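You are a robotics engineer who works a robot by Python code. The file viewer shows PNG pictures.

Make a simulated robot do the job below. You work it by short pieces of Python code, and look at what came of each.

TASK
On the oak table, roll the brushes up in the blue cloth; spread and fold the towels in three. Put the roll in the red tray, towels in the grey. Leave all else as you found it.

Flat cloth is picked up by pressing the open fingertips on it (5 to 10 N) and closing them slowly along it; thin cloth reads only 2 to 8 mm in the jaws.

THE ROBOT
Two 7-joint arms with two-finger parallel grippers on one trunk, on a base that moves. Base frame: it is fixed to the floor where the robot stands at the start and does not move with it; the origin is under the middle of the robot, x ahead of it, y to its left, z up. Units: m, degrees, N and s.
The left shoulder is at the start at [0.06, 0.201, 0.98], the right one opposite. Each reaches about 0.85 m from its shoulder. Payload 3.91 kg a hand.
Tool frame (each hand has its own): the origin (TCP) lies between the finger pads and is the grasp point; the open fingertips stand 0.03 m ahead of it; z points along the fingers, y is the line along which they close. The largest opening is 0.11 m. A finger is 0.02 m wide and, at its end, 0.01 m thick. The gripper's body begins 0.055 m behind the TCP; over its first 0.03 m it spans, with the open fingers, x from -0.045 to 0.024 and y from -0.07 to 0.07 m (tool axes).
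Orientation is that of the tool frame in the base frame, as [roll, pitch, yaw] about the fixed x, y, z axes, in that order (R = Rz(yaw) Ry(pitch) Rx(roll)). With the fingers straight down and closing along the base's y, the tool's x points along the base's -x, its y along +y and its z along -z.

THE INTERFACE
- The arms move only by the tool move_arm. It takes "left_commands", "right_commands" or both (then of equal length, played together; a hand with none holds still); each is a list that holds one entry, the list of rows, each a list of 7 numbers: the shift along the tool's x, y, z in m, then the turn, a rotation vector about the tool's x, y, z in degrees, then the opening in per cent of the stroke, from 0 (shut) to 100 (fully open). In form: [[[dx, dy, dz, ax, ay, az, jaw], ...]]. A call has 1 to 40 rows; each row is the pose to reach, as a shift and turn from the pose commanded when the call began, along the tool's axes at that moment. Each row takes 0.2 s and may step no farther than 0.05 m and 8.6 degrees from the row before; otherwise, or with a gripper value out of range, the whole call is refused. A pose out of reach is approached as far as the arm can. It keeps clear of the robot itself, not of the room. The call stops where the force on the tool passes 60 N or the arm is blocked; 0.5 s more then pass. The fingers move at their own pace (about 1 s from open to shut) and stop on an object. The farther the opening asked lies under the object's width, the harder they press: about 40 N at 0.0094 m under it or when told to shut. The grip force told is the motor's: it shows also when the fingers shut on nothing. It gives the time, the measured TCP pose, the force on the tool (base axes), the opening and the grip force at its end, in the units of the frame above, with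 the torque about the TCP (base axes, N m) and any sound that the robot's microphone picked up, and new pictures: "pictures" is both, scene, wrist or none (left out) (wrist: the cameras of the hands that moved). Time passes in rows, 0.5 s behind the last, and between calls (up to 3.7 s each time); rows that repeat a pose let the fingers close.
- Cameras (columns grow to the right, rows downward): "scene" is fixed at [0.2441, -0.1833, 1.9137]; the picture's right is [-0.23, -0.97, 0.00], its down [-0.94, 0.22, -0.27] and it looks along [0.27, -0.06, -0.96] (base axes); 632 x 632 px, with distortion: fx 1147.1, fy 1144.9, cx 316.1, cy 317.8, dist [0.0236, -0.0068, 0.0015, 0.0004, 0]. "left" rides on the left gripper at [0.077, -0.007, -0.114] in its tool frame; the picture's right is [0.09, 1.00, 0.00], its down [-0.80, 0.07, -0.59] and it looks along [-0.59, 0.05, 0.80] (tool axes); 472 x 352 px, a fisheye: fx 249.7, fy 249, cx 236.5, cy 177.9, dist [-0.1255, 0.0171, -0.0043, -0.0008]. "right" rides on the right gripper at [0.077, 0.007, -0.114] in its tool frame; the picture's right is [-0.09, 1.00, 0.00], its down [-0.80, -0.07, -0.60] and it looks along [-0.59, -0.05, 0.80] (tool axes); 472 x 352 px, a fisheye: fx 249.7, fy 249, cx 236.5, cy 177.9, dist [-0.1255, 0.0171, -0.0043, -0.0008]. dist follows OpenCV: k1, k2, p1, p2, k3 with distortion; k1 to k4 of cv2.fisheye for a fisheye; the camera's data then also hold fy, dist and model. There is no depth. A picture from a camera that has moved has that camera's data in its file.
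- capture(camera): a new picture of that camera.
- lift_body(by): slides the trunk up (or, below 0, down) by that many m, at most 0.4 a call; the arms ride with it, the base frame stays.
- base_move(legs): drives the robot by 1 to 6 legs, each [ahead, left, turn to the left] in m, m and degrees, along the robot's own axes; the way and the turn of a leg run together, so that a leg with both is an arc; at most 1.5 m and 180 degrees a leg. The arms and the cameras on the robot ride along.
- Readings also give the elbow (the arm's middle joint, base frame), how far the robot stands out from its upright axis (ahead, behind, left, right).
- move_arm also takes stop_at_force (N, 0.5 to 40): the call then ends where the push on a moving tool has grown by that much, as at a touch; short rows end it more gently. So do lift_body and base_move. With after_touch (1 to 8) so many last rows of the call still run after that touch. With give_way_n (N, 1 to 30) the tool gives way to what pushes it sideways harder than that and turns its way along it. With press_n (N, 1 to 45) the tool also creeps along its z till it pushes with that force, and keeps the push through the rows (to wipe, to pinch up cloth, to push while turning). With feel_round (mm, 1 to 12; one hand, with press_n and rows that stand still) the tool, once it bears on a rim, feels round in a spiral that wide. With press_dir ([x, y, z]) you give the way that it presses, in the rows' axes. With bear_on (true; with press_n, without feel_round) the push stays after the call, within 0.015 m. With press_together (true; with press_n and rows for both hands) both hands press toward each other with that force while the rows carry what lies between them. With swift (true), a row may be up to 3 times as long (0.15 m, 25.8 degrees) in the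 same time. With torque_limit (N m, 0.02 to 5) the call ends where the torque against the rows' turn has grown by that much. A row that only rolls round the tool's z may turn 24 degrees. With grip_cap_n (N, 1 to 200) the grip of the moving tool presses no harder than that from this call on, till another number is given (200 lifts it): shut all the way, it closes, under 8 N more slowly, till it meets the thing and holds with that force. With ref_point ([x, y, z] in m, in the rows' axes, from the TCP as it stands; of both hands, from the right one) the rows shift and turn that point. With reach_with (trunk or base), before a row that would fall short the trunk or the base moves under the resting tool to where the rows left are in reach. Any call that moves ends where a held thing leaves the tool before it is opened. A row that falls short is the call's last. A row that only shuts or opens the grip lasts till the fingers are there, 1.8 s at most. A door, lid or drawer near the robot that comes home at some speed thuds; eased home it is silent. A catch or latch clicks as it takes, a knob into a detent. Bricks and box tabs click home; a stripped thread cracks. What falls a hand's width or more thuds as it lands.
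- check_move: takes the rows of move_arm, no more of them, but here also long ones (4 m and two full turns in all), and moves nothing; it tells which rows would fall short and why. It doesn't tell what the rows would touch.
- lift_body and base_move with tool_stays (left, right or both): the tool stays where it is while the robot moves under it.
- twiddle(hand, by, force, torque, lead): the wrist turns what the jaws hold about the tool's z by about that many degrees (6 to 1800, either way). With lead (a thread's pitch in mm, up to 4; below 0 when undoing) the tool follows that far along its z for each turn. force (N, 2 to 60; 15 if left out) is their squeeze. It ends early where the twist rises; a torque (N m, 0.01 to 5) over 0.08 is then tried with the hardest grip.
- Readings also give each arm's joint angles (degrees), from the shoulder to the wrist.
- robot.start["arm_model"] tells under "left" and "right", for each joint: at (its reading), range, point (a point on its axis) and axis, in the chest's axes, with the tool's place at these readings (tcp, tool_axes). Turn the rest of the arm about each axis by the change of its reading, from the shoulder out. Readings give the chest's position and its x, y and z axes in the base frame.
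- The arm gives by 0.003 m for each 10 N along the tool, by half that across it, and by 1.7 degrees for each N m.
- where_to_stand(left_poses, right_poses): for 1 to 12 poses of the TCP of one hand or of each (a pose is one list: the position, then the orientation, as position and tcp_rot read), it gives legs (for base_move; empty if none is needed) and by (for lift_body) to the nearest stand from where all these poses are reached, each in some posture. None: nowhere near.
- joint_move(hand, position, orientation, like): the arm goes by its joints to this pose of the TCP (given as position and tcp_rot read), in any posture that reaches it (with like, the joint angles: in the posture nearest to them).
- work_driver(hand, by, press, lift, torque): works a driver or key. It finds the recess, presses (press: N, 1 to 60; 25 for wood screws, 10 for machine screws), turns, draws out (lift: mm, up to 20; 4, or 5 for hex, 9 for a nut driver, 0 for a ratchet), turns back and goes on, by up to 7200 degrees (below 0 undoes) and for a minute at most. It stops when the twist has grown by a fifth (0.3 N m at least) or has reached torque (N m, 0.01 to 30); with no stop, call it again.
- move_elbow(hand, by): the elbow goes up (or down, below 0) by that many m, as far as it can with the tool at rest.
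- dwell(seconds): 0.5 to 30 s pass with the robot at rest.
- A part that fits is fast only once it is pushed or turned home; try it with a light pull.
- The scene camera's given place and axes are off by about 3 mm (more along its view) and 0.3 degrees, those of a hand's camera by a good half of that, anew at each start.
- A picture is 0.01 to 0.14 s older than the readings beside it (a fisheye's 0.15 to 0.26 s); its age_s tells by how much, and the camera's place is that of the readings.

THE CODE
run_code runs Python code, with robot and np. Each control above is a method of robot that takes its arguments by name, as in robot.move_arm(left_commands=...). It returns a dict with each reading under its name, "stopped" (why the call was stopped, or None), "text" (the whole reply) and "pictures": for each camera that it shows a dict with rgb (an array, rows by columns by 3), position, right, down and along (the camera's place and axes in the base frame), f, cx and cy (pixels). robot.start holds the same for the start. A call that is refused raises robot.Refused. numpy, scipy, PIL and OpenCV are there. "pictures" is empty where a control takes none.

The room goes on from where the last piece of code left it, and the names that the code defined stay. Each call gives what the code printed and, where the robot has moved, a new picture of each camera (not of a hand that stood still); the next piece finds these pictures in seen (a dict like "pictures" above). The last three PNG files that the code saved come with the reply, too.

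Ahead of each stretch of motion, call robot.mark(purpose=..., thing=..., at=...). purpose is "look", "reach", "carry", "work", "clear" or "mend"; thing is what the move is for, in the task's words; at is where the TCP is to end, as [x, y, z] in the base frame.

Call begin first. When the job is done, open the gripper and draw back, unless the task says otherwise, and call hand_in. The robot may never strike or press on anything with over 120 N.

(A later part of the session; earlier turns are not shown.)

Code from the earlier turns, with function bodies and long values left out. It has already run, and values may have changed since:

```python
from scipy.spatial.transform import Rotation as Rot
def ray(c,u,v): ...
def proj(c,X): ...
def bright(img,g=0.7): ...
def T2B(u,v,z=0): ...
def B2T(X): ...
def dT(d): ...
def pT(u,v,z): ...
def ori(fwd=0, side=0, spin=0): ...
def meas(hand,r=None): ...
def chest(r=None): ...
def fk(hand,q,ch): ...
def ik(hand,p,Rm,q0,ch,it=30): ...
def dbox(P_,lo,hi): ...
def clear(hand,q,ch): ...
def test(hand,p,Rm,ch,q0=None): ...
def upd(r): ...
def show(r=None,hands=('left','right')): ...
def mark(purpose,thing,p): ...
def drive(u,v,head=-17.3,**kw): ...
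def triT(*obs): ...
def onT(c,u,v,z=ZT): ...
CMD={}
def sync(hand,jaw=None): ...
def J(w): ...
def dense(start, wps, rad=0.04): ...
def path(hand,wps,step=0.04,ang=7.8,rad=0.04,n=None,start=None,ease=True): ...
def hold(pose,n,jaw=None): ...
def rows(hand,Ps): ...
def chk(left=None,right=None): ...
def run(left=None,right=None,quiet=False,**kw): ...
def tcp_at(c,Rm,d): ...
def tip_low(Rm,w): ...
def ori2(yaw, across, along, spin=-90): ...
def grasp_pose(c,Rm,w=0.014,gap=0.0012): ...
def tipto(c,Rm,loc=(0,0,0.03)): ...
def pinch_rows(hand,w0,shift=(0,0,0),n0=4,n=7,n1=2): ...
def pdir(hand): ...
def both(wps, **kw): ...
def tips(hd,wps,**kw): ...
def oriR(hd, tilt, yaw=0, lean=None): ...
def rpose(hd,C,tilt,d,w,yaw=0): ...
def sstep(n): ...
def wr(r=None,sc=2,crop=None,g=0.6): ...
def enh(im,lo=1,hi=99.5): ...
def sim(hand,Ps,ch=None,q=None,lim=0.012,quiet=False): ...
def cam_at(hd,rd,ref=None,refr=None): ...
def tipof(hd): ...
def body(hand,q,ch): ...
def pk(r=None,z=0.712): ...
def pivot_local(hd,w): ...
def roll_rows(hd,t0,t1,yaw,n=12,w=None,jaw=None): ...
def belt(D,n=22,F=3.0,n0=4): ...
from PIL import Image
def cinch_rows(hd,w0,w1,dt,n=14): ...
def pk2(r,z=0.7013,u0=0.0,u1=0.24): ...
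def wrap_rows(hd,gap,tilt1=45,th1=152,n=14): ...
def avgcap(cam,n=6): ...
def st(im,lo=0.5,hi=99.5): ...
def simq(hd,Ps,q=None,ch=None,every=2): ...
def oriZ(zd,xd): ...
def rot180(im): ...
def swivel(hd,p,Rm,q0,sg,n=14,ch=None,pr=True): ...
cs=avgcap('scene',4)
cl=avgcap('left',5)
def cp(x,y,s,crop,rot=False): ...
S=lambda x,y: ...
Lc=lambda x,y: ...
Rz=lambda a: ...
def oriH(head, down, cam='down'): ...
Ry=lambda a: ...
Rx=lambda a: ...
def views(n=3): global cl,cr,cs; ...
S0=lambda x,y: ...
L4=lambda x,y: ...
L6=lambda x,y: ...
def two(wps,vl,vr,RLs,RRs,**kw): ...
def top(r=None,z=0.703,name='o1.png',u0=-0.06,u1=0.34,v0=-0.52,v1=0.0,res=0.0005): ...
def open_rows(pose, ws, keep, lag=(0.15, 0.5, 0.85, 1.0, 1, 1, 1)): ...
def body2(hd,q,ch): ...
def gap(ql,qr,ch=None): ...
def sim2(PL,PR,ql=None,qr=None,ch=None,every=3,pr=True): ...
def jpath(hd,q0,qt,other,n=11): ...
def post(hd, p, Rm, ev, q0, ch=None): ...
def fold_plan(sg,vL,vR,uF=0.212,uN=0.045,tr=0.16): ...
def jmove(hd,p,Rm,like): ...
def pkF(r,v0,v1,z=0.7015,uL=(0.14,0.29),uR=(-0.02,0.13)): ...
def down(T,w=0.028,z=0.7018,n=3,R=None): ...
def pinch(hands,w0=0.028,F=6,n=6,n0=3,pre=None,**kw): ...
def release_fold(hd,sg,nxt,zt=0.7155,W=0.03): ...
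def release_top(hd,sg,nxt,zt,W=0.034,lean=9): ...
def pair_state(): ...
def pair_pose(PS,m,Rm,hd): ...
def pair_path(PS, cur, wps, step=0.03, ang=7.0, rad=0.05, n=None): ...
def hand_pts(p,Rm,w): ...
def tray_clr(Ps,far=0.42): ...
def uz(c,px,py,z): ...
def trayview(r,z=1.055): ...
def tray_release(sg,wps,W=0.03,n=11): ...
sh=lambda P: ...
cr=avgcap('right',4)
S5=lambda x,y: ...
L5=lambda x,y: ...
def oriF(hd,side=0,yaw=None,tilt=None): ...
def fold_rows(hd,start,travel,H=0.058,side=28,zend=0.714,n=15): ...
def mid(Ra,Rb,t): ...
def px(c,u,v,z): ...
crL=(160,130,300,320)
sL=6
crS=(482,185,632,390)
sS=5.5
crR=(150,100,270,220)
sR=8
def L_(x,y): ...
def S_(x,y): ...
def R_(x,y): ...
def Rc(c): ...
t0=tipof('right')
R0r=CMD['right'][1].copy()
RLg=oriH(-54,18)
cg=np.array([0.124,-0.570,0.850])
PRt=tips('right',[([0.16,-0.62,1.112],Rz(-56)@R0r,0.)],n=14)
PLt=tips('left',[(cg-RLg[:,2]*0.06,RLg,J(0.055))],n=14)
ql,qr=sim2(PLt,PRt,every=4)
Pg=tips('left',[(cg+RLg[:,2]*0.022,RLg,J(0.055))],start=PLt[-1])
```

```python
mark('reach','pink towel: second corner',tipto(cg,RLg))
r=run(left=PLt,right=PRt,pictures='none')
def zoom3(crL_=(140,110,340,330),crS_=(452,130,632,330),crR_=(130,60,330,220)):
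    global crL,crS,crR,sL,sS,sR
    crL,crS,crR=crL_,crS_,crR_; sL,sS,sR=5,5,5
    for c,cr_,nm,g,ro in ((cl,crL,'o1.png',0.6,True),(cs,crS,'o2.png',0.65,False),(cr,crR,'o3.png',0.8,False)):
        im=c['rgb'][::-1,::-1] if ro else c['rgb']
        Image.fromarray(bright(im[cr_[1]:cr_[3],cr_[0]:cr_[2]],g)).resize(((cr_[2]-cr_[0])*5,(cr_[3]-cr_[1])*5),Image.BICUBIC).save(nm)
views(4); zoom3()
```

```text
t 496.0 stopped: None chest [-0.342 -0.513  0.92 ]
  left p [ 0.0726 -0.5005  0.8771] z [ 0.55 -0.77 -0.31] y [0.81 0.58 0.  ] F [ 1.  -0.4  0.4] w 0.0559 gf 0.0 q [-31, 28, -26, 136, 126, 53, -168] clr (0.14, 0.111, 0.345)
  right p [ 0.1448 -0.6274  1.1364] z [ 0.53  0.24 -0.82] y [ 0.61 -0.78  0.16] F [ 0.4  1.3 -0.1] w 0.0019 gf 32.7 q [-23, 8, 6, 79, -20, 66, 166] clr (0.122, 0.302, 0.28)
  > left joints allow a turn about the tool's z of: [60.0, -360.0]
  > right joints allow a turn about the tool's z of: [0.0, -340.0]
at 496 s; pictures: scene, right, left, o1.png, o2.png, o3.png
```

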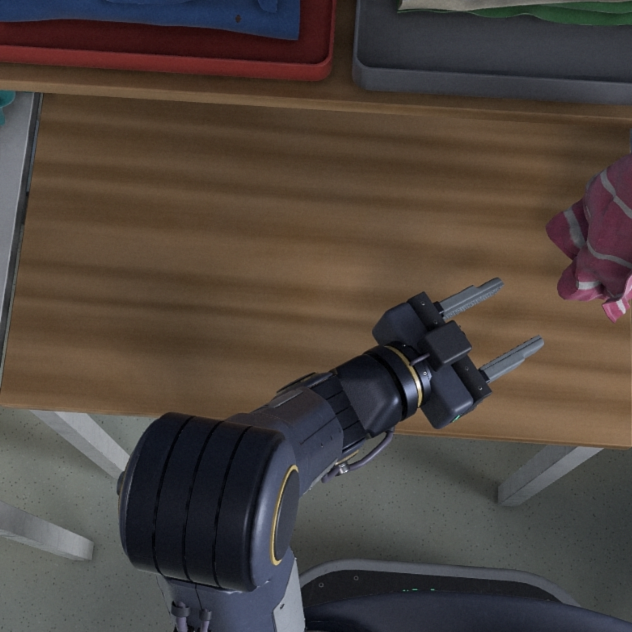

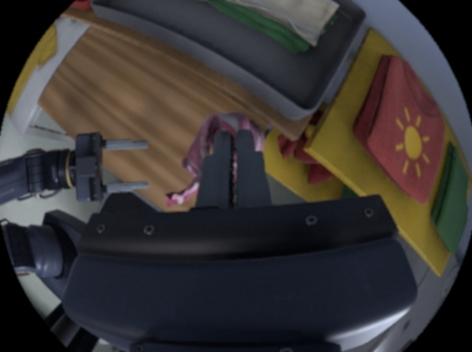

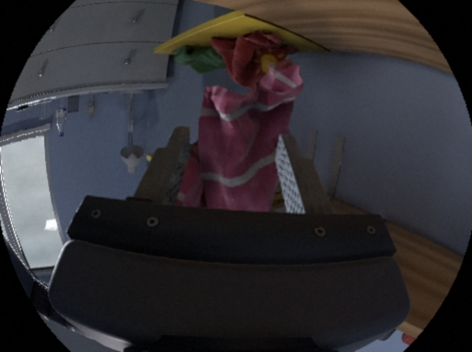

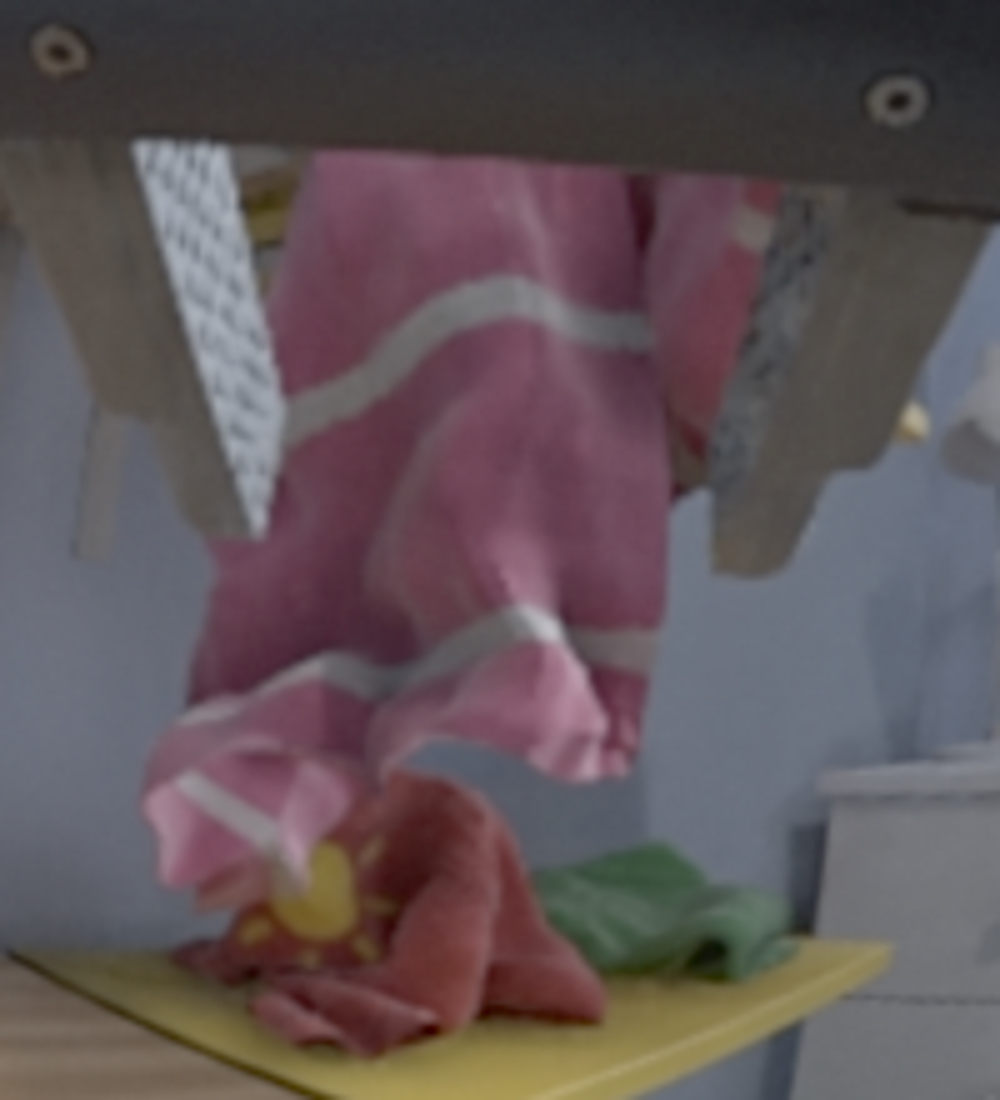

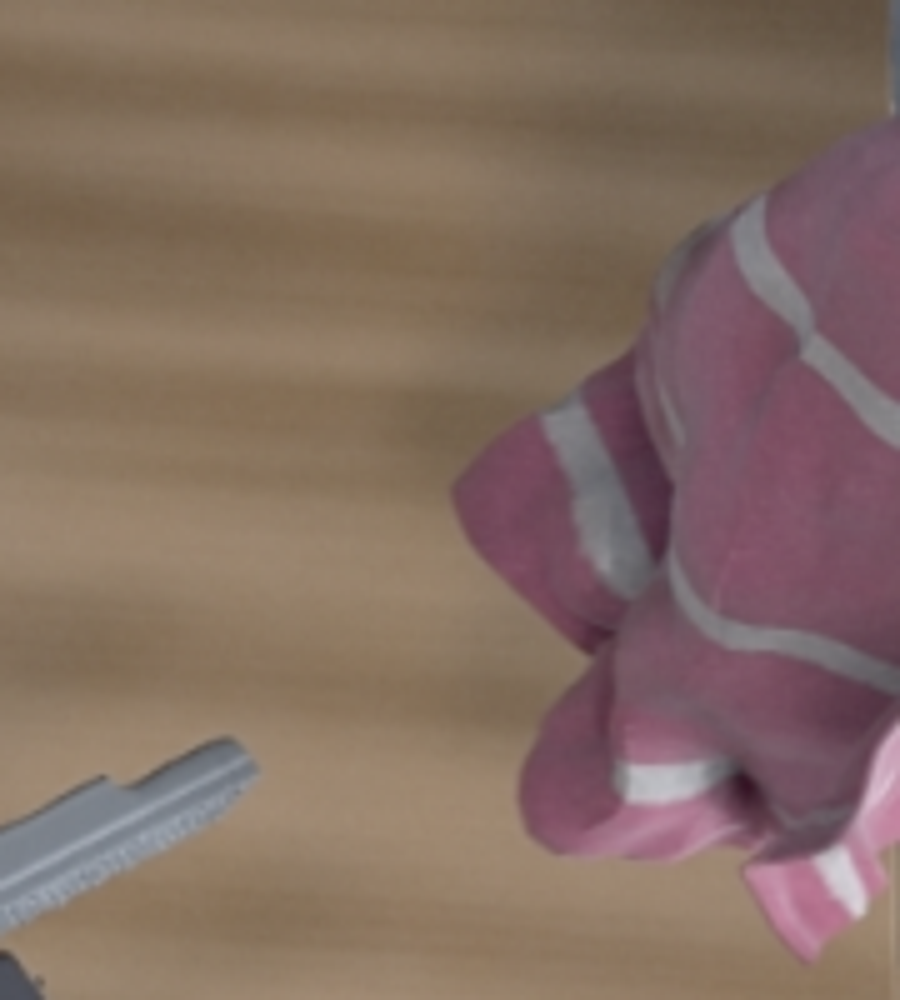

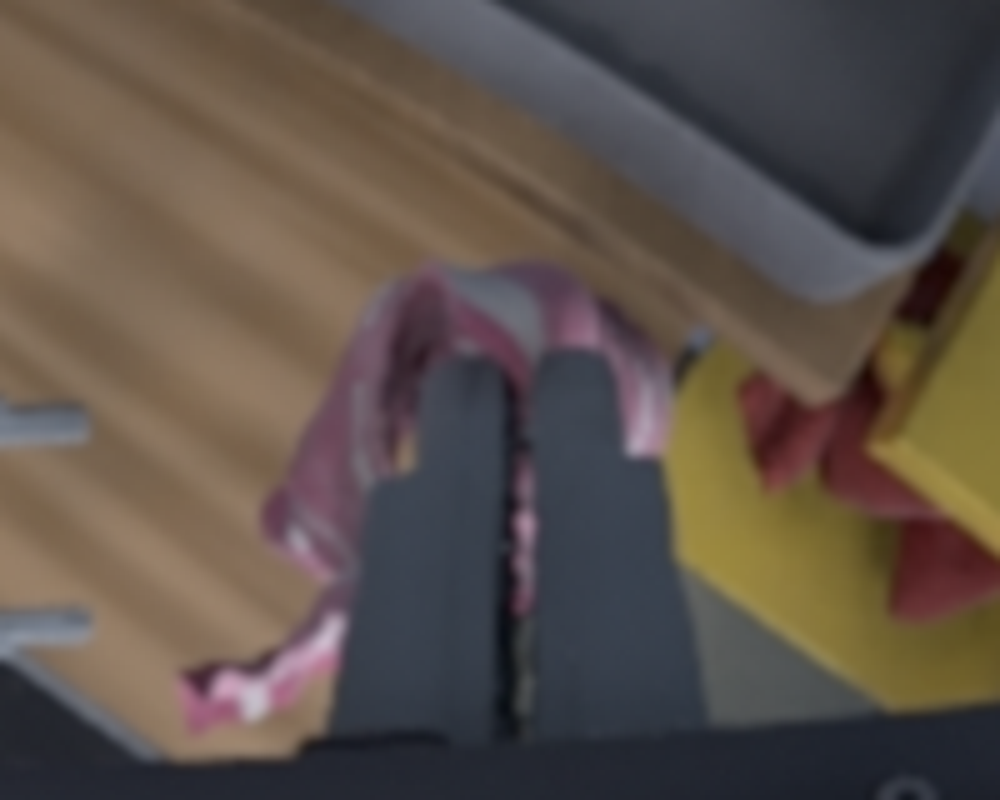

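```python
views(5); zoom3((215,195,295,285),(540,250,632,330),(170,140,230,200))
for c,cr_,nm,g,ro in ((cl,crL,'o1.png',0.6,True),(cs,crS,'o2.png',0.65,False),(cr,crR,'o3.png',0.8,False)):
    im=c['rgb'][::-1,::-1] if ro else c['rgb']
    Image.fromarray(bright(im[cr_[1]:cr_[3],cr_[0]:cr_[2]],g)).resize(((cr_[2]-cr_[0])*11,(cr_[3]-cr_[1])*11),Image.BICUBIC).save(nm)
sL=sS=sR=11
```

```text
at 497 s; pictures: o1.png, o2.png, o3.png
```

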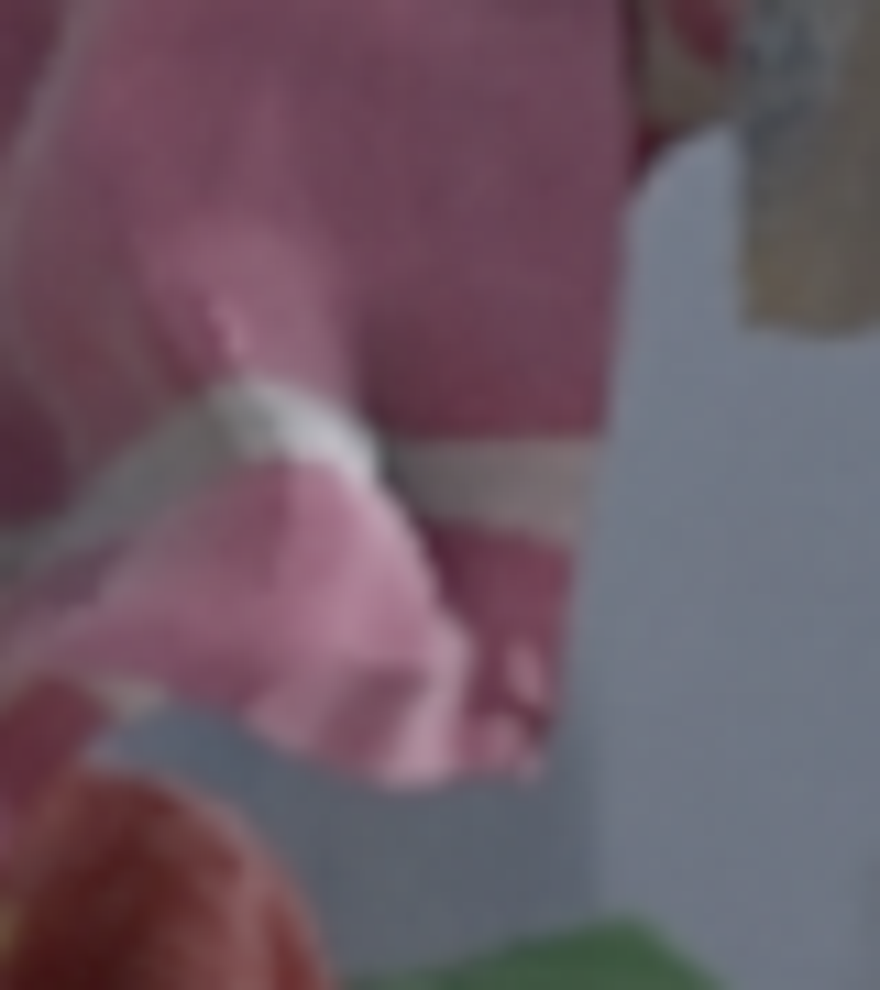

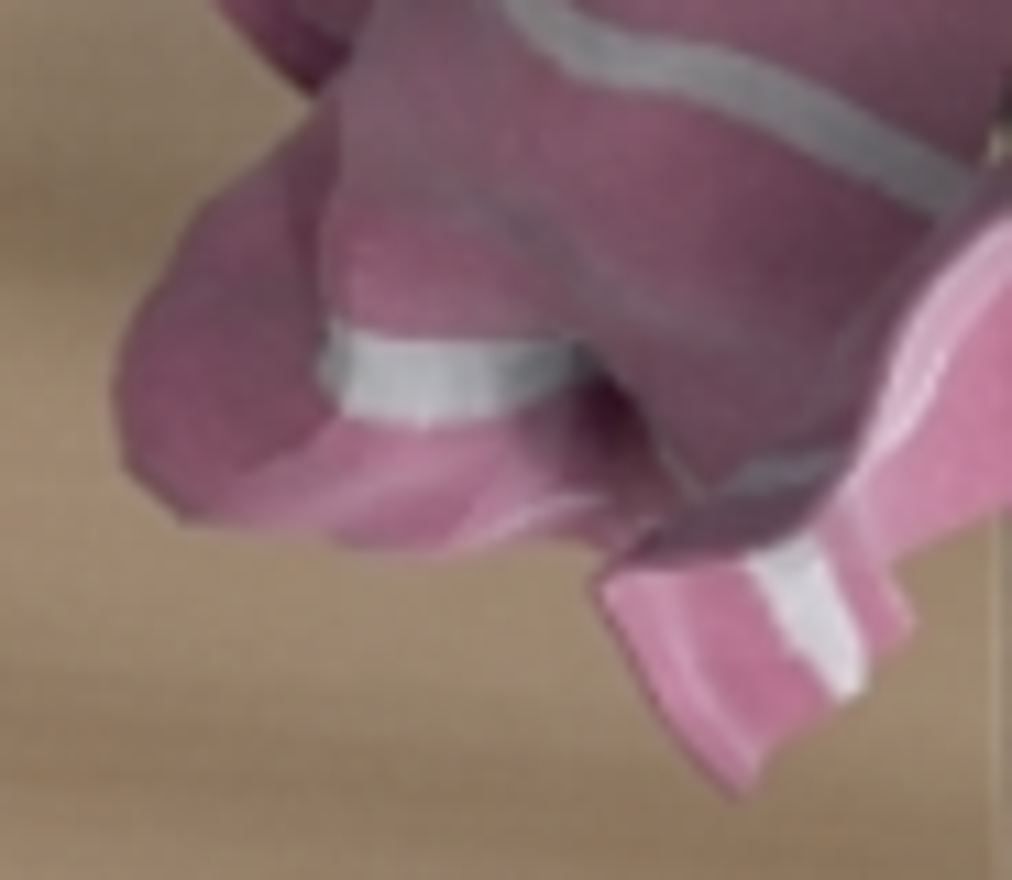

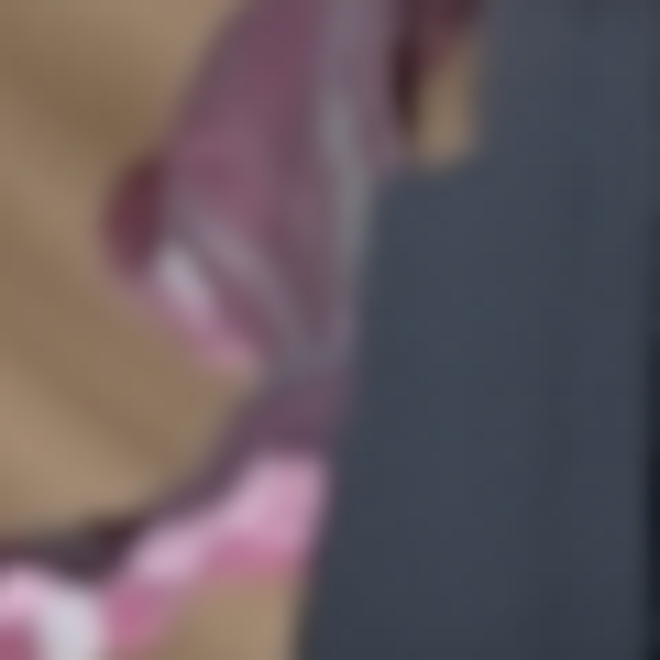

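```python
print('knob',triT(L_(420,780),S_(150,490)),triT(L_(420,780),S_(400,550)),triT(L_(250,720),S_(120,400)))
print('stripe peak',triT(L_(250,410),S_(340,375)),' dip',triT(L_(390,470),S_(590,365)))
for s in [(650,550),(600,560),(760,560)]: print('last',s,triT(L_(540,775),S_(*s)))
for s in [(700,490),(840,465),(650,420)]: print('stripe end',s,triT(L_(595,490),S_(*s)))
print('R',triT(L_(540,775),R_(255,375)),triT(L_(595,490),R_(300,370)),triT(L_(420,780),R_(130,290)))
# points along the left camera's ray through the stripe's end
o,d=ray(*L_(595,490)); 
for s in (0.20,0.22,0.24,0.26,0.28,0.30):
    X=o+d*s; a=proj(cs,X[None])[0]; b=proj(cr,X[None])[0]; print(s,B2T(X).round(3),((a-crS[:2]+.5)*11).round(),((b-crR[:2]+.5)*11).round())
print('short corner',triT(S_(745,795),R_(-100,620)) )
print(tipof('right'))
```

```text
knob (array([ 0.1158, -0.5692,  0.8308]), [0.0121, 0.0121]) (array([ 0.1191, -0.5883,  0.8286]), [0.0045, 0.0045]) (array([ 0.126 , -0.5649,  0.834 ]), [0.0092, 0.0092])
stripe peak (array([ 0.1275, -0.5753,  0.859 ]), [0.002, 0.002])  dip (array([ 0.1298, -0.5981,  0.8563]), [0.0031, 0.0031])
last (650, 550) (array([ 0.1205, -0.6104,  0.8288]), [0.0045, 0.0045])
last (600, 560) (array([ 0.1186, -0.6061,  0.8291]), [0.0051, 0.0051])
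last (760, 560) (array([ 0.1228, -0.6192,  0.828 ]), [0.002, 0.002])
stripe end (700, 490) (array([ 0.117 , -0.6086,  0.856 ]), [0.0052, 0.0052])
stripe end (840, 465) (array([ 0.1215, -0.6199,  0.8565]), [0.0035, 0.0035])
stripe end (650, 420) (array([ 0.1196, -0.6058,  0.8566]), [0.0089, 0.0089])
R (array([ 0.1115, -0.597 ,  0.8288]), [0.0035, 0.0035]) (array([ 0.1152, -0.6045,  0.8548]), [0.0056, 0.0056]) (array([ 0.1102, -0.5731,  0.8289]), [0.0051, 0.0051])
0.2 [ 0.089 -0.57   0.852] [267. 836.] [ 22. 424.]
0.22 [ 0.099 -0.587  0.853] [471. 736.] [146. 433.]
0.24 [ 0.109 -0.604  0.855] [675. 637.] [273. 442.]
0.26 [ 0.118 -0.622  0.856] [878. 538.] [402. 452.]
0.28 [ 0.128 -0.639  0.857] [1081.  439.] [533. 461.]
0.3 [ 0.138 -0.656  0.859] [1283.  340.] [665. 471.]
short corner (array([ 0.0687, -0.5838,  0.9499]), [0.0042, 0.0042])
[ 0.16061702 -0.62022224  1.11192521]
at 497 s; pictures: none, as the robot has not moved
```

```python
def leanR(spin,head,lean):
    ax=np.array([np.sin(np.radians(head)),-np.cos(np.radians(head)),0.])
    return Rot.from_rotvec(ax*np.radians(lean)).as_matrix()@ori(0,0,spin)
print(leanR(-146,24,35).round(2),CMD['right'][1].round(2))
W=[([0.145,-0.612,1.112],leanR(-100,52,31),0.),([0.13,-0.605,1.112],leanR(-53,75,28),0.),([0.115,-0.597,1.112],leanR(-6,97,25),0.),([0.10,-0.59,1.112],leanR(40,115,22),0.)]
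PRt=tips('right',W,ang=8.0,rad=0.005)
RLg=oriH(-82,16)
PLt=tips('left',[([0.128,-0.465,0.862],RLg,J(0.05))],n=len(PRt))
print(len(PRt)); ql,qr=sim2(PLt,PRt,every=4); chk(PLt,PRt)
print(min(np.linalg.norm((a[0]+a[1][:,2]*0.03-b[0]-b[1][:,2]*0.03)[:2]) for a,b in zip(PLt,PRt)))
```

```text
[[ 0.67  0.53  0.52]
 [ 0.49 -0.84  0.23]
 [ 0.56  0.1  -0.82]] [[ 0.6   0.61  0.53]
 [ 0.58 -0.78  0.24]
 [ 0.55  0.16 -0.82]]
23
0 L [-30, 28, -26, 136, 124, 53, -167] (0.138, 0.109, 0.341) R [-21, 9, 6, 79, -17, 67, 159] (0.117, 0.302, 0.275) gap 0.242 err 0.0001
4 L [-25, 29, -27, 131, 112, 56, -161] (0.127, 0.107, 0.325) R [-15, 12, 9, 72, -5, 76, 121] (0.102, 0.302, 0.265) gap 0.247 err 0.0
8 L [-21, 31, -28, 126, 101, 59, -156] (0.117, 0.105, 0.31) R [-11, 16, 13, 66, -1, 86, 89] (0.108, 0.302, 0.25) gap 0.249 err 0.0
12 L [-18, 33, -28, 121, 92, 64, -151] (0.108, 0.103, 0.295) R [-8, 20, 18, 60, -1, 95, 59] (0.108, 0.302, 0.254) gap 0.253 err 0.0
16 L [-16, 35, -29, 115, 85, 70, -148] (0.098, 0.101, 0.28) R [-8, 25, 24, 55, -4, 103, 31] (0.088, 0.302, 0.271) gap 0.257 err 0.0
20 L [-13, 38, -29, 109, 79, 75, -145] (0.09, 0.099, 0.266) R [-8, 29, 29, 51, -8, 110, 3] (0.084, 0.302, 0.256) gap 0.261 err 0.0
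22 L [-13, 38, -29, 107, 78, 77, -145] (0.088, 0.098, 0.262) R [-8, 29, 31, 50, -10, 111, -5] (0.086, 0.302, 0.252) gap 0.263 err 0.0
 => min gap 0.242 min clr [0.083 0.098 0.248] err 0.0001
 sim left 23 rows; min clr shelf/table/wall [0.088 0.098 0.262] at [22 21 22] err 0.0001 q [-13, 38, -29, 107, 78, 77, -145]
 sim right 23 rows; min clr shelf/table/wall [0.083 0.302 0.248] at [18  0  9] err 0.0 q [-8, 29, 31, 50, -10, 111, -5]
 check: every row is in reach
0.10950235342226047
at 497 s; pictures: scene
```

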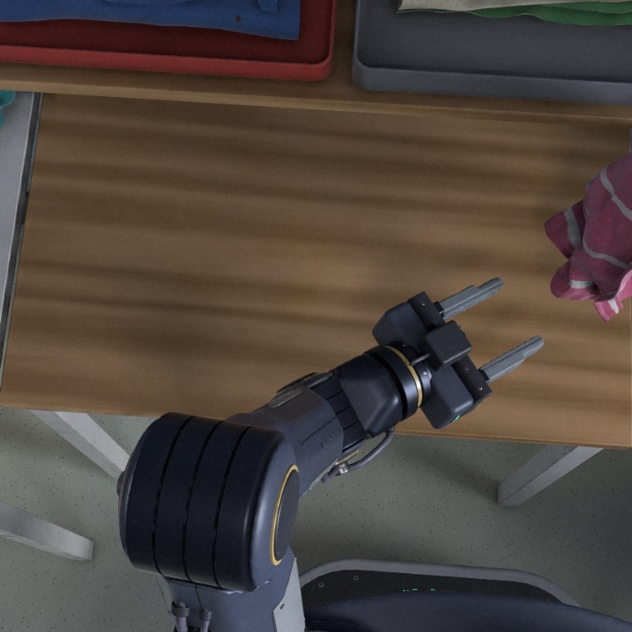

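```python
W=[([0.145,-0.612,1.112],leanR(-100,42,31),0.),([0.13,-0.605,1.112],leanR(-53,64,28),0.),([0.115,-0.597,1.112],leanR(-6,84,25),0.),([0.10,-0.59,1.112],leanR(40,102,22),0.)]
PRt=tips('right',W,ang=7.6,rad=0.005)
PLt=tips('left',[([0.128,-0.465,0.862],RLg,J(0.05))],n=len(PRt))
chk(PLt,PRt)
mark('mend','pink towel: turn its second corner to the left hand',PRt[-1][0])
r=run(left=PLt,right=PRt,pictures='none')
views(4); zoom3((140,110,340,330),(452,190,632,390),(130,60,330,220))
```

```text
sim left 25 rows; min clr shelf/table/wall [0.088 0.098 0.262] at [24 23 24] err 0.0002 q [-13, 38, -29, 107, 78, 77, -145]
 sim right 25 rows; min clr shelf/table/wall [0.09  0.302 0.257] at [20  0 10] err 0.0 q [-7, 25, 29, 56, -8, 105, -7]
 check: every row is in reach
t 502.2 stopped: None chest [-0.341 -0.513  0.921]
  left p [ 0.1241 -0.4362  0.8704] z [ 0.13 -0.95 -0.28] y [ 0.99  0.14 -0.01] F [ 0.5 -0.3  0.6] w 0.0499 gf 0.1 q [-13, 38, -30, 108, 78, 77, -145] clr (0.088, 0.1, 0.264)
  right p [ 0.1023 -0.6004  1.1403] z [-0.08  0.36 -0.93] y [-0.63  0.7   0.33] F [0.1 0.9 0. ] w 0.0019 gf 32.0 q [-6, 25, 32, 56, -10, 105, -6] clr (0.095, 0.302, 0.263)
  > left joints allow a turn about the tool's z of: [30.0, -310.0]
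  > right joints allow a turn about the tool's z of: [190.0, -180.0]
at 503 s; pictures: scene, right, left, o1.png, o2.png, o3.png
```

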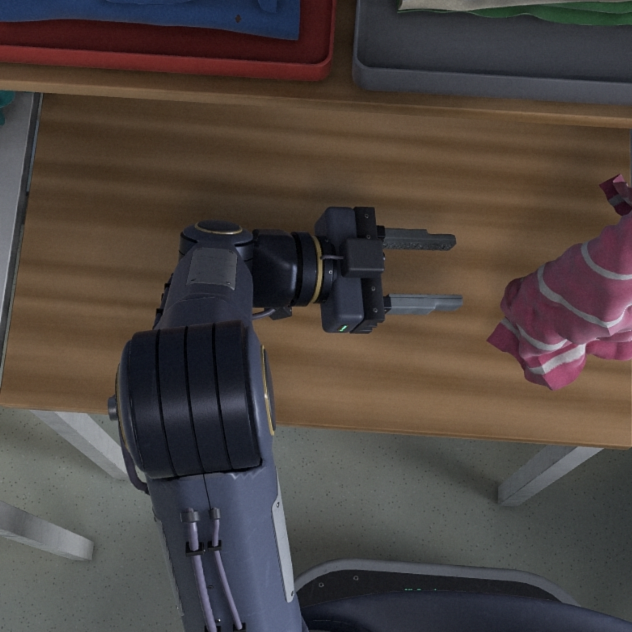

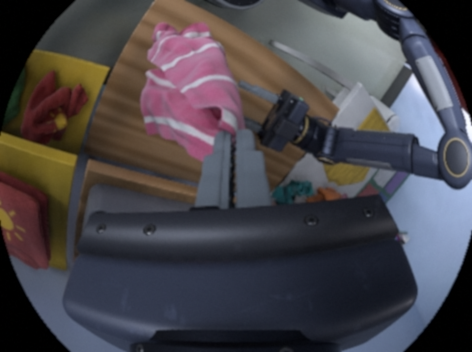

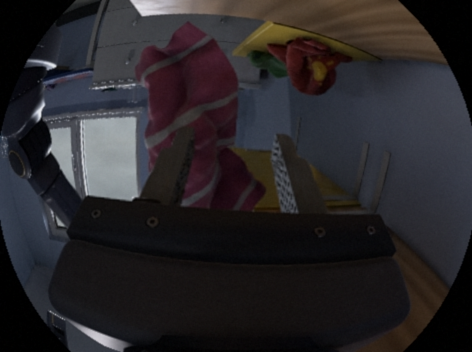

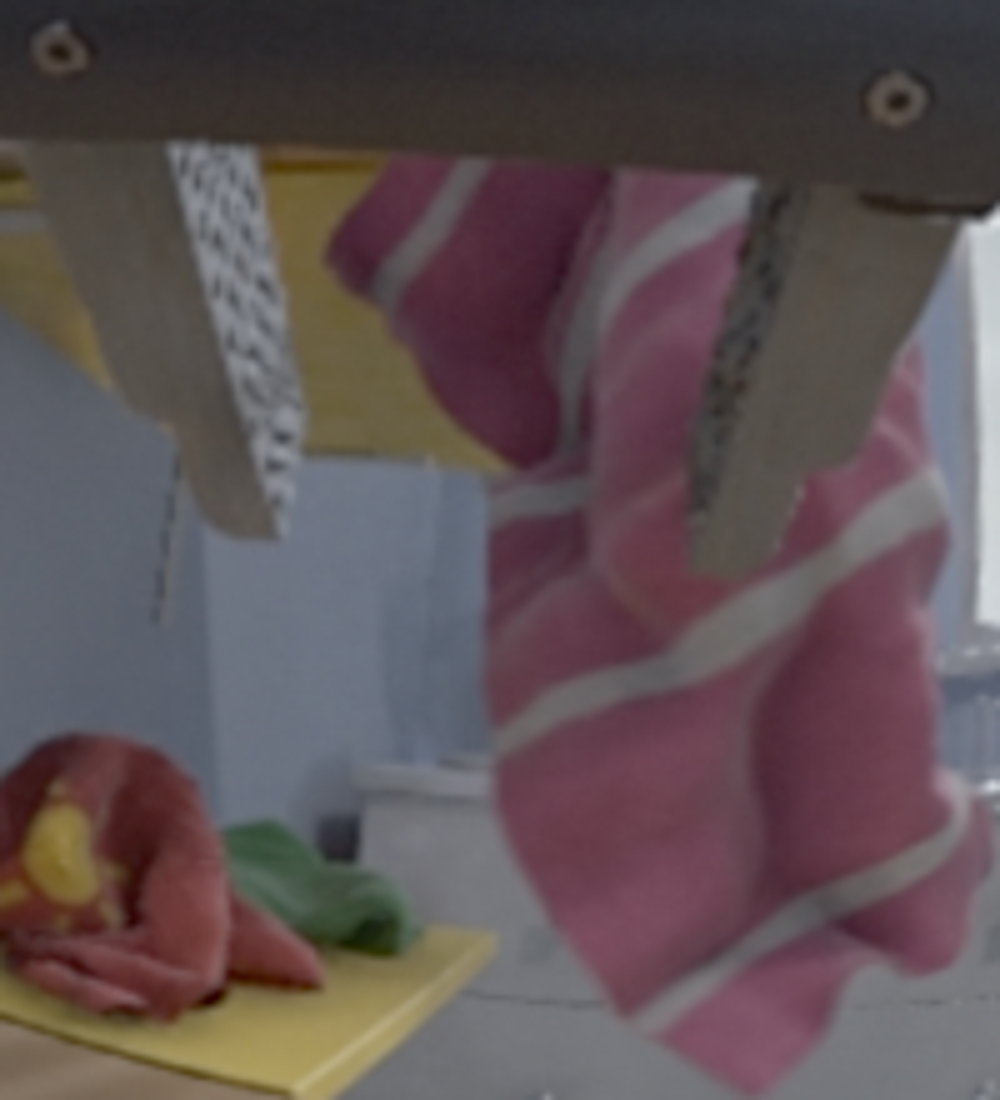

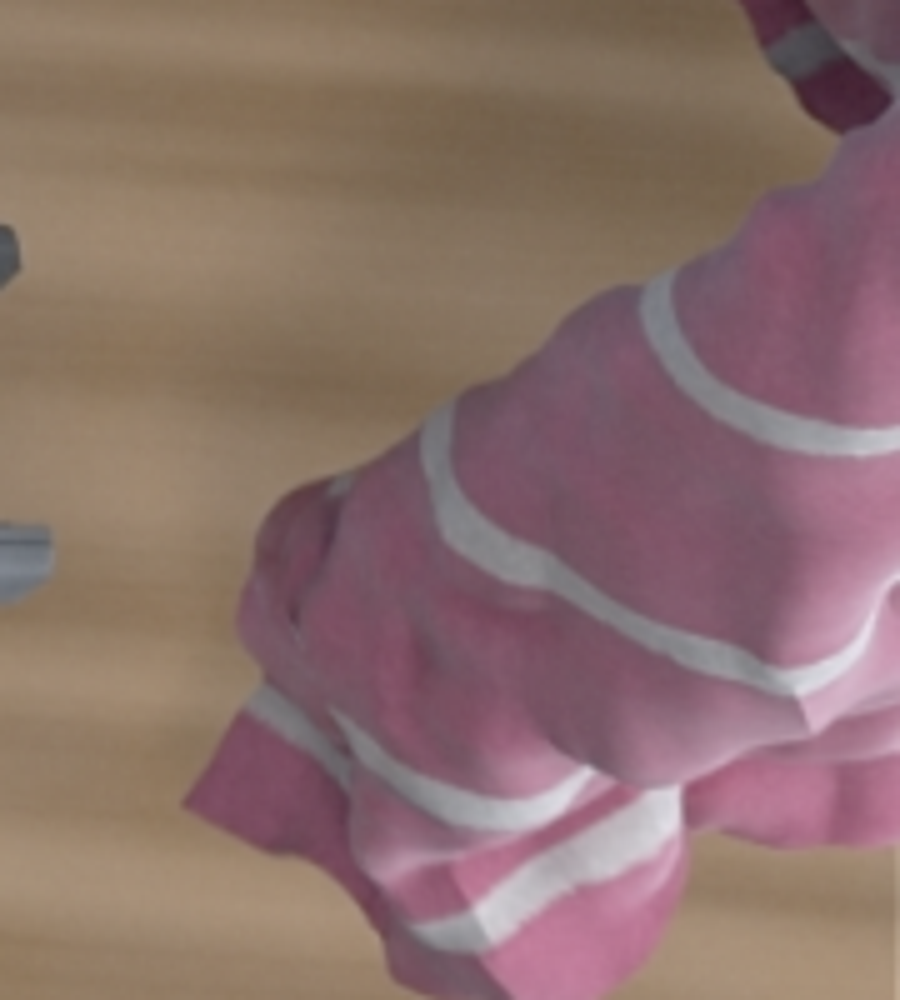

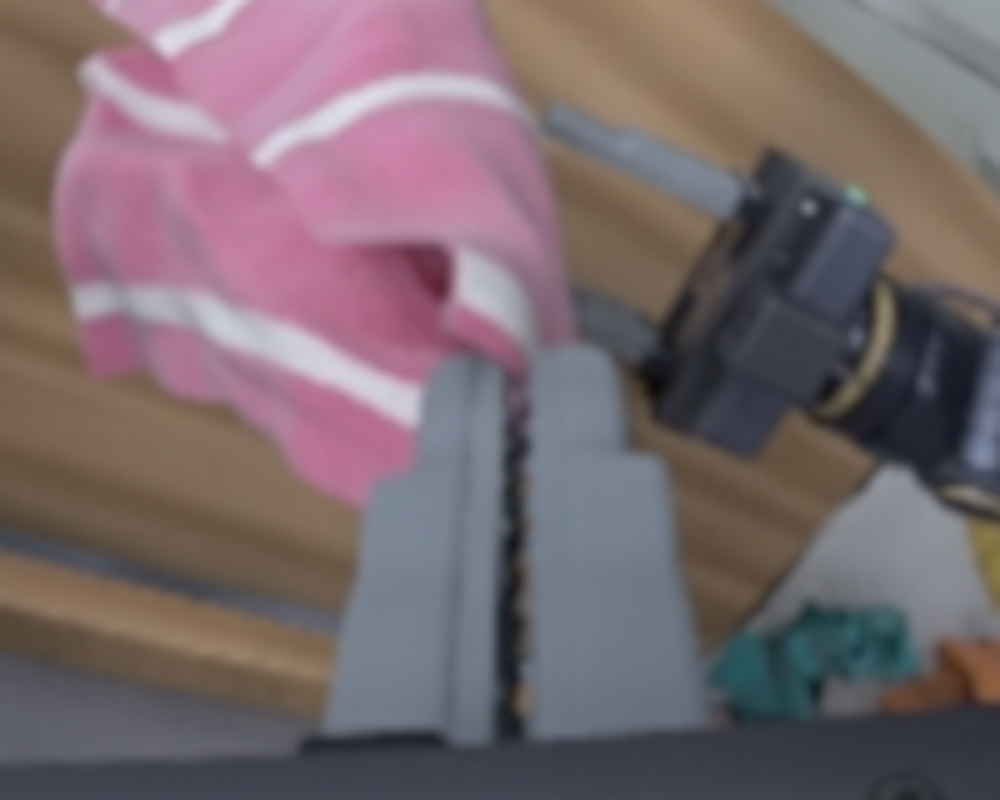

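```python
views(5); zoom3((170,130,360,345),(462,160,632,400),(120,10,280,180))
```

```text
at 505 s; pictures: o1.png, o2.png, o3.png
```

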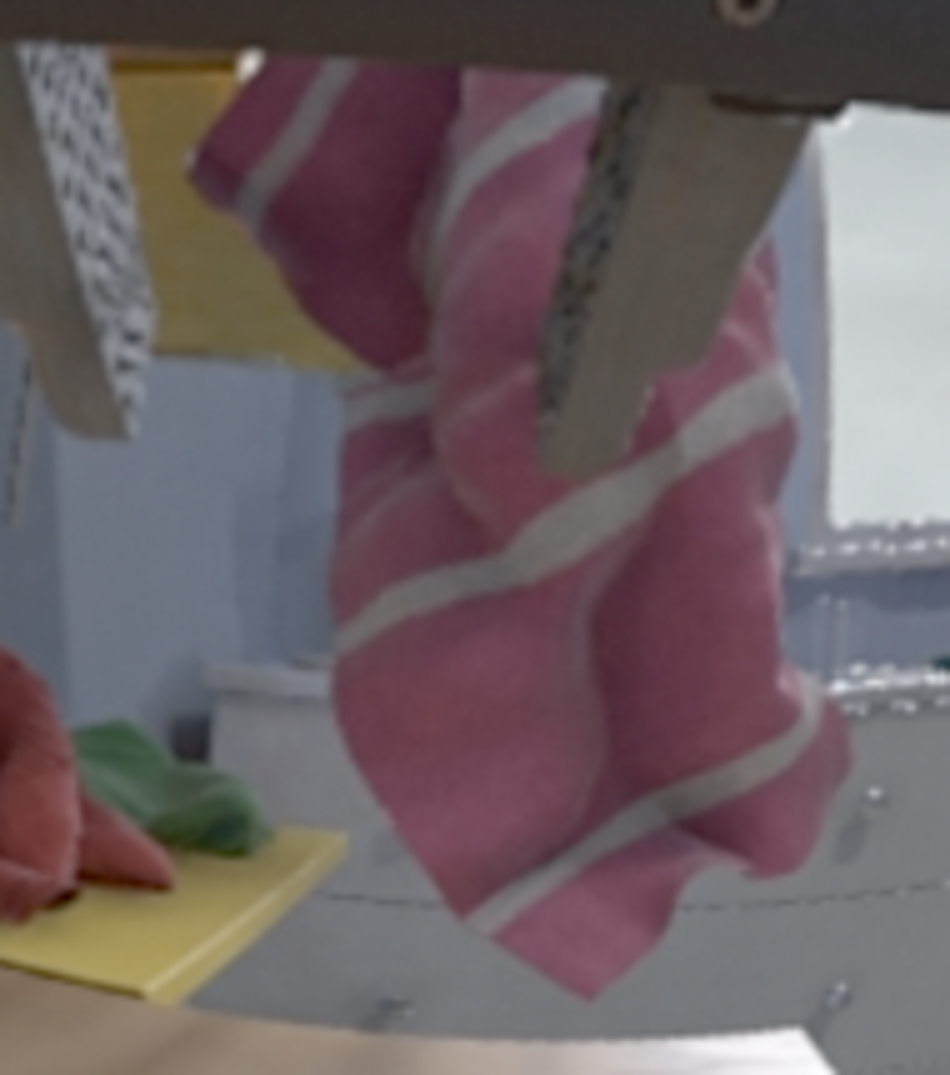

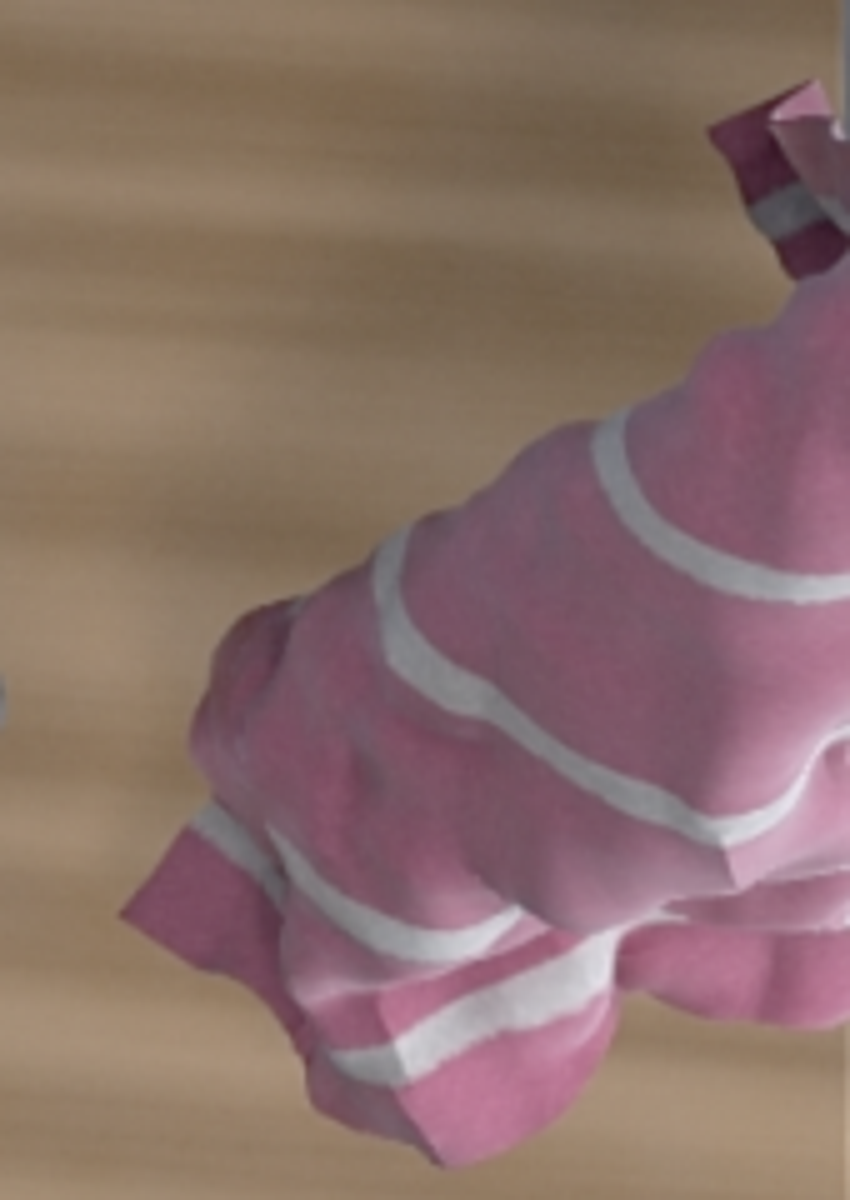

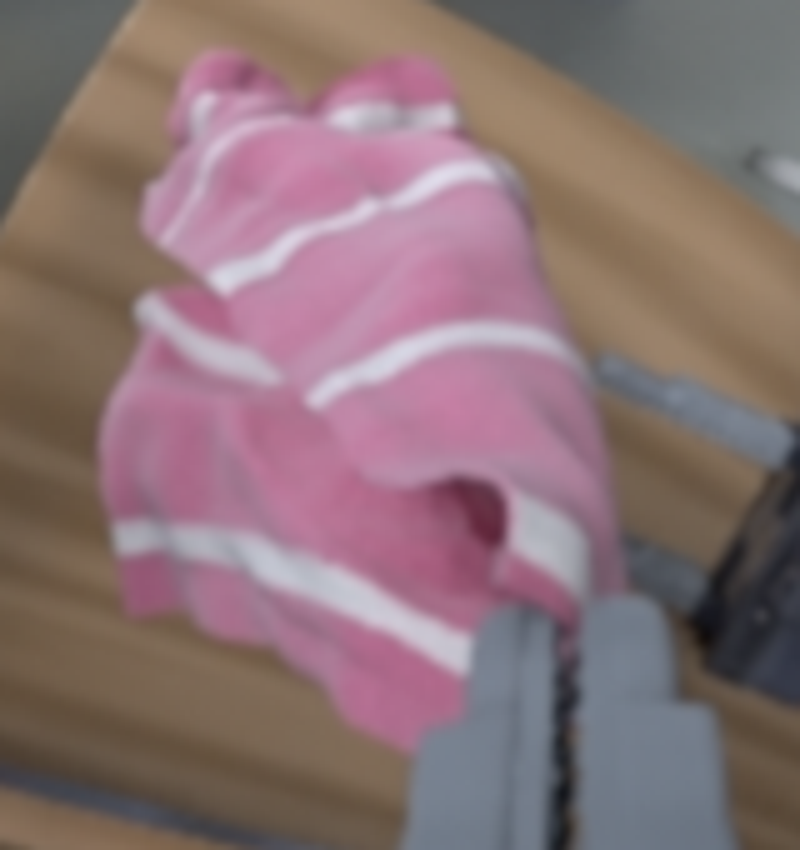

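```python
g=tipof('right'); gB=T2B(*g)
def atdist(obs,D):
    o,d=ray(*obs); b=(gB-o)@d; c2=np.linalg.norm(gB-o)**2-b*b
    return B2T(o+d*(b+np.sqrt(max(D*D-c2,0)))).round(3)
for nm,xy,D in [('s2',(310,405),0.066),('s3',(220,290),0.132),('s4',(165,245),0.198),('s4b',(145,215),0.23),('s5?',(150,185),0.26),('knob stripe',(200,105),0.265),('knob',(220,50),0.29),('knob L',(175,130),0.28),('short corner',(130,615),0.2),('short s2',(140,310),0.215),('bulge2',(400,55),0.32)]:
    print(nm,atdist(R_(*xy),D))
print('short corner',triT(R_(130,615),S_(708,130)),triT(R_(130,615),L_(192,175)))
print('bottom corner',triT(L_(590,1000),S_(120,913)))
print('bulge2',triT(L_(850,760),S_(445,1165)),triT(R_(440,70),S_(445,1165)))
print('knob',triT(R_(220,50),S_(800,1028)))
print(g)
```

```text
s2 [ 0.1   -0.621  1.054]
s3 [ 0.103 -0.629  0.987]
s4 [ 0.112 -0.635  0.92 ]
s4b [ 0.112 -0.641  0.889]
s5? [ 0.108 -0.641  0.858]
knob stripe [ 0.078 -0.641  0.853]
knob [ 0.06  -0.644  0.83 ]
knob L [ 0.091 -0.642  0.838]
short corner [ 0.206 -0.598  0.943]
short s2 [ 0.135 -0.63   0.904]
bulge2 [ 0.034 -0.581  0.799]
short corner (array([ 0.2116, -0.5919,  0.9225]), [0.0053, 0.0053]) (array([ 0.1987, -0.6026,  0.952 ]), [0.0028, 0.0028])
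bottom corner (array([ 0.086 , -0.5059,  0.7683]), [0.0036, 0.0036])
bulge2 (array([ 0.0298, -0.5657,  0.8061]), [0.0029, 0.0029]) (array([ 0.0325, -0.5665,  0.8067]), [0.0001, 0.0001])
knob (array([ 0.0633, -0.6389,  0.8025]), [0.0033, 0.0033])
[ 0.09986952 -0.58941199  1.11246764]
at 505 s; pictures: none, as the robot has not moved
```

```python
R1r=CMD['right'][1].copy()
for tip,yw,dl in [([0.04,-0.59,1.075],70,0),([0.04,-0.59,1.075],55,0),([0.02,-0.56,1.075],70,0),([0.04,-0.59,1.075],70,8),([0.04,-0.62,1.075],70,0)]:
    Rm=leanR(40+yw,102+yw,22-dl)
    PRt=tips('right',[(tip,Rm,0.)],ang=6)
    print(tip,yw,dl,len(PRt)); simq('right',PRt,every=40)
    print('  ',robot.check_move(right_commands=[rows('right',PRt)])['text'][:200])
for hdg in (-100,-110,-120):
    Rm=oriH(hdg,12); c=np.array([0.09,-0.597,0.805])
    Pg=tips('left',[(c-Rm[:,2]*0.08,Rm,J(0.05)),(c+Rm[:,2]*0.02,Rm,J(0.05))]); print(hdg); simq('left',Pg,every=40); sim('left',Pg,lim=None)
```

```text
[0.04, -0.59, 1.075] 70 0 13
0 [ 0.1   -0.6    1.139] [-6, 26, 33, 56, -10, 106, -9] 0.0 elb [-0.14 -0.81  1.21] (0.092, 0.302, 0.26)
12 [ 0.051 -0.592  1.103] [-41, 26, -18, 66, 2, 113, -83] 0.0229 elb [-0.17 -0.73  1.24] (0.088, 0.302, 0.29)
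   right hand would fall short: row 8, 9, 10, 11, 12, 13 (row 8: joint 6 at its end (1 is at the shoulder); short by 0.003 m and 3.0 degrees; the last pose is in reach with the trunk moved by 0.05 m; wit
[0.04, -0.59, 1.075] 55 0 11
0 [ 0.099 -0.6    1.138] [-5, 26, 33, 56, -10, 106, -9] 0.0002 elb [-0.14 -0.81  1.21] (0.092, 0.302, 0.261)
10 [ 0.05  -0.594  1.103] [-28, 24, 0, 65, 0, 113, -64] 0.0079 elb [-0.16 -0.76  1.23] (0.089, 0.302, 0.284)
   every row is in reach
[0.02, -0.56, 1.075] 70 0 13
0 [ 0.099 -0.599  1.139] [-6, 26, 33, 56, -10, 106, -9] 0.0002 elb [-0.14 -0.81  1.21] (0.092, 0.302, 0.261)
12 [ 0.031 -0.562  1.103] [-36, 26, -4, 67, 0, 113, -74] 0.0159 elb [-0.17 -0.74  1.24] (0.104, 0.302, 0.301)
   right hand would fall short: row 10, 11, 12, 13 (row 10: joint 6 at its end (1 is at the shoulder); short by 0.006 m and 5.0 degrees; the last pose is in reach with the trunk moved by 0.05 m; with rea
[0.04, -0.59, 1.075] 70 8 13
0 [ 0.1   -0.6    1.139] [-6, 26, 33, 56, -10, 106, -9] 0.0002 elb [-0.14 -0.81  1.21] (0.093, 0.302, 0.261)
12 [ 0.047 -0.591  1.104] [-34, 24, -2, 64, -7, 113, -78] 0.0 elb [-0.17 -0.75  1.24] (0.098, 0.302, 0.302)
   every row is in reach
[0.04, -0.62, 1.075] 70 0 13
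0 [ 0.1   -0.601  1.139] [-5, 26, 33, 56, -10, 106, -9] 0.0 elb [-0.14 -0.81  1.21] (0.092, 0.302, 0.26)
12 [ 0.051 -0.622  1.103] [-43, 24, -26, 68, 2, 113, -89] 0.0246 elb [-0.18 -0.73  1.24] (0.088, 0.302, 0.293)
   right hand would fall short: row 8, 9, 10, 11, 12, 13 (row 8: joint 6 at its end (1 is at the shoulder); short by 0.004 m and 5.0 degrees; the last pose is in reach with the trunk moved by 0.05 m; wit
-100
0 [ 0.121 -0.449  0.861] [-13, 42, -29, 106, 77, 79, -146] 0.0 elb [-0.06 -0.27  1.18] (0.092, 0.087, 0.262)
5 [ 0.092 -0.587  0.807] [-20, 58, -18, 99, 82, 75, -151] 0.0 elb [-0.01 -0.34  1.12] (0.111, 0.025, 0.265)
 sim left 6 rows; min clr shelf/table/wall [0.092 0.025 0.254] at [0 5 2] err 0.0 q [-20, 58, -18, 99, 82, 75, -151]
-110
0 [ 0.125 -0.445  0.864] [-13, 41, -29, 105, 76, 79, -144] 0.0 elb [-0.06 -0.27  1.18] (0.085, 0.091, 0.258)
6 [ 0.093 -0.588  0.807] [-20, 61, -18, 91, 74, 82, -146] 0.0 elb [-0.   -0.35  1.11] (0.091, 0.025, 0.232)
 sim left 7 rows; min clr shelf/table/wall [0.071 0.025 0.21 ] at [3 6 3] err 0.0 q [-20, 61, -18, 91, 74, 82, -146]
-120
0 [ 0.126 -0.444  0.866] [-13, 41, -29, 104, 76, 79, -144] 0.0 elb [-0.06 -0.27  1.18] (0.082, 0.093, 0.256)
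7 [ 0.095 -0.589  0.807] [-20, 65, -18, 81, 66, 89, -142] 0.0 elb [ 0.01 -0.36  1.09] (0.075, 0.025, 0.201)
 sim left 8 rows; min clr shelf/table/wall [0.051 0.025 0.169] at [4 7 4] err 0.0 q [-20, 65, -18, 81, 66, 89, -142]
at 505 s; pictures: scene
```

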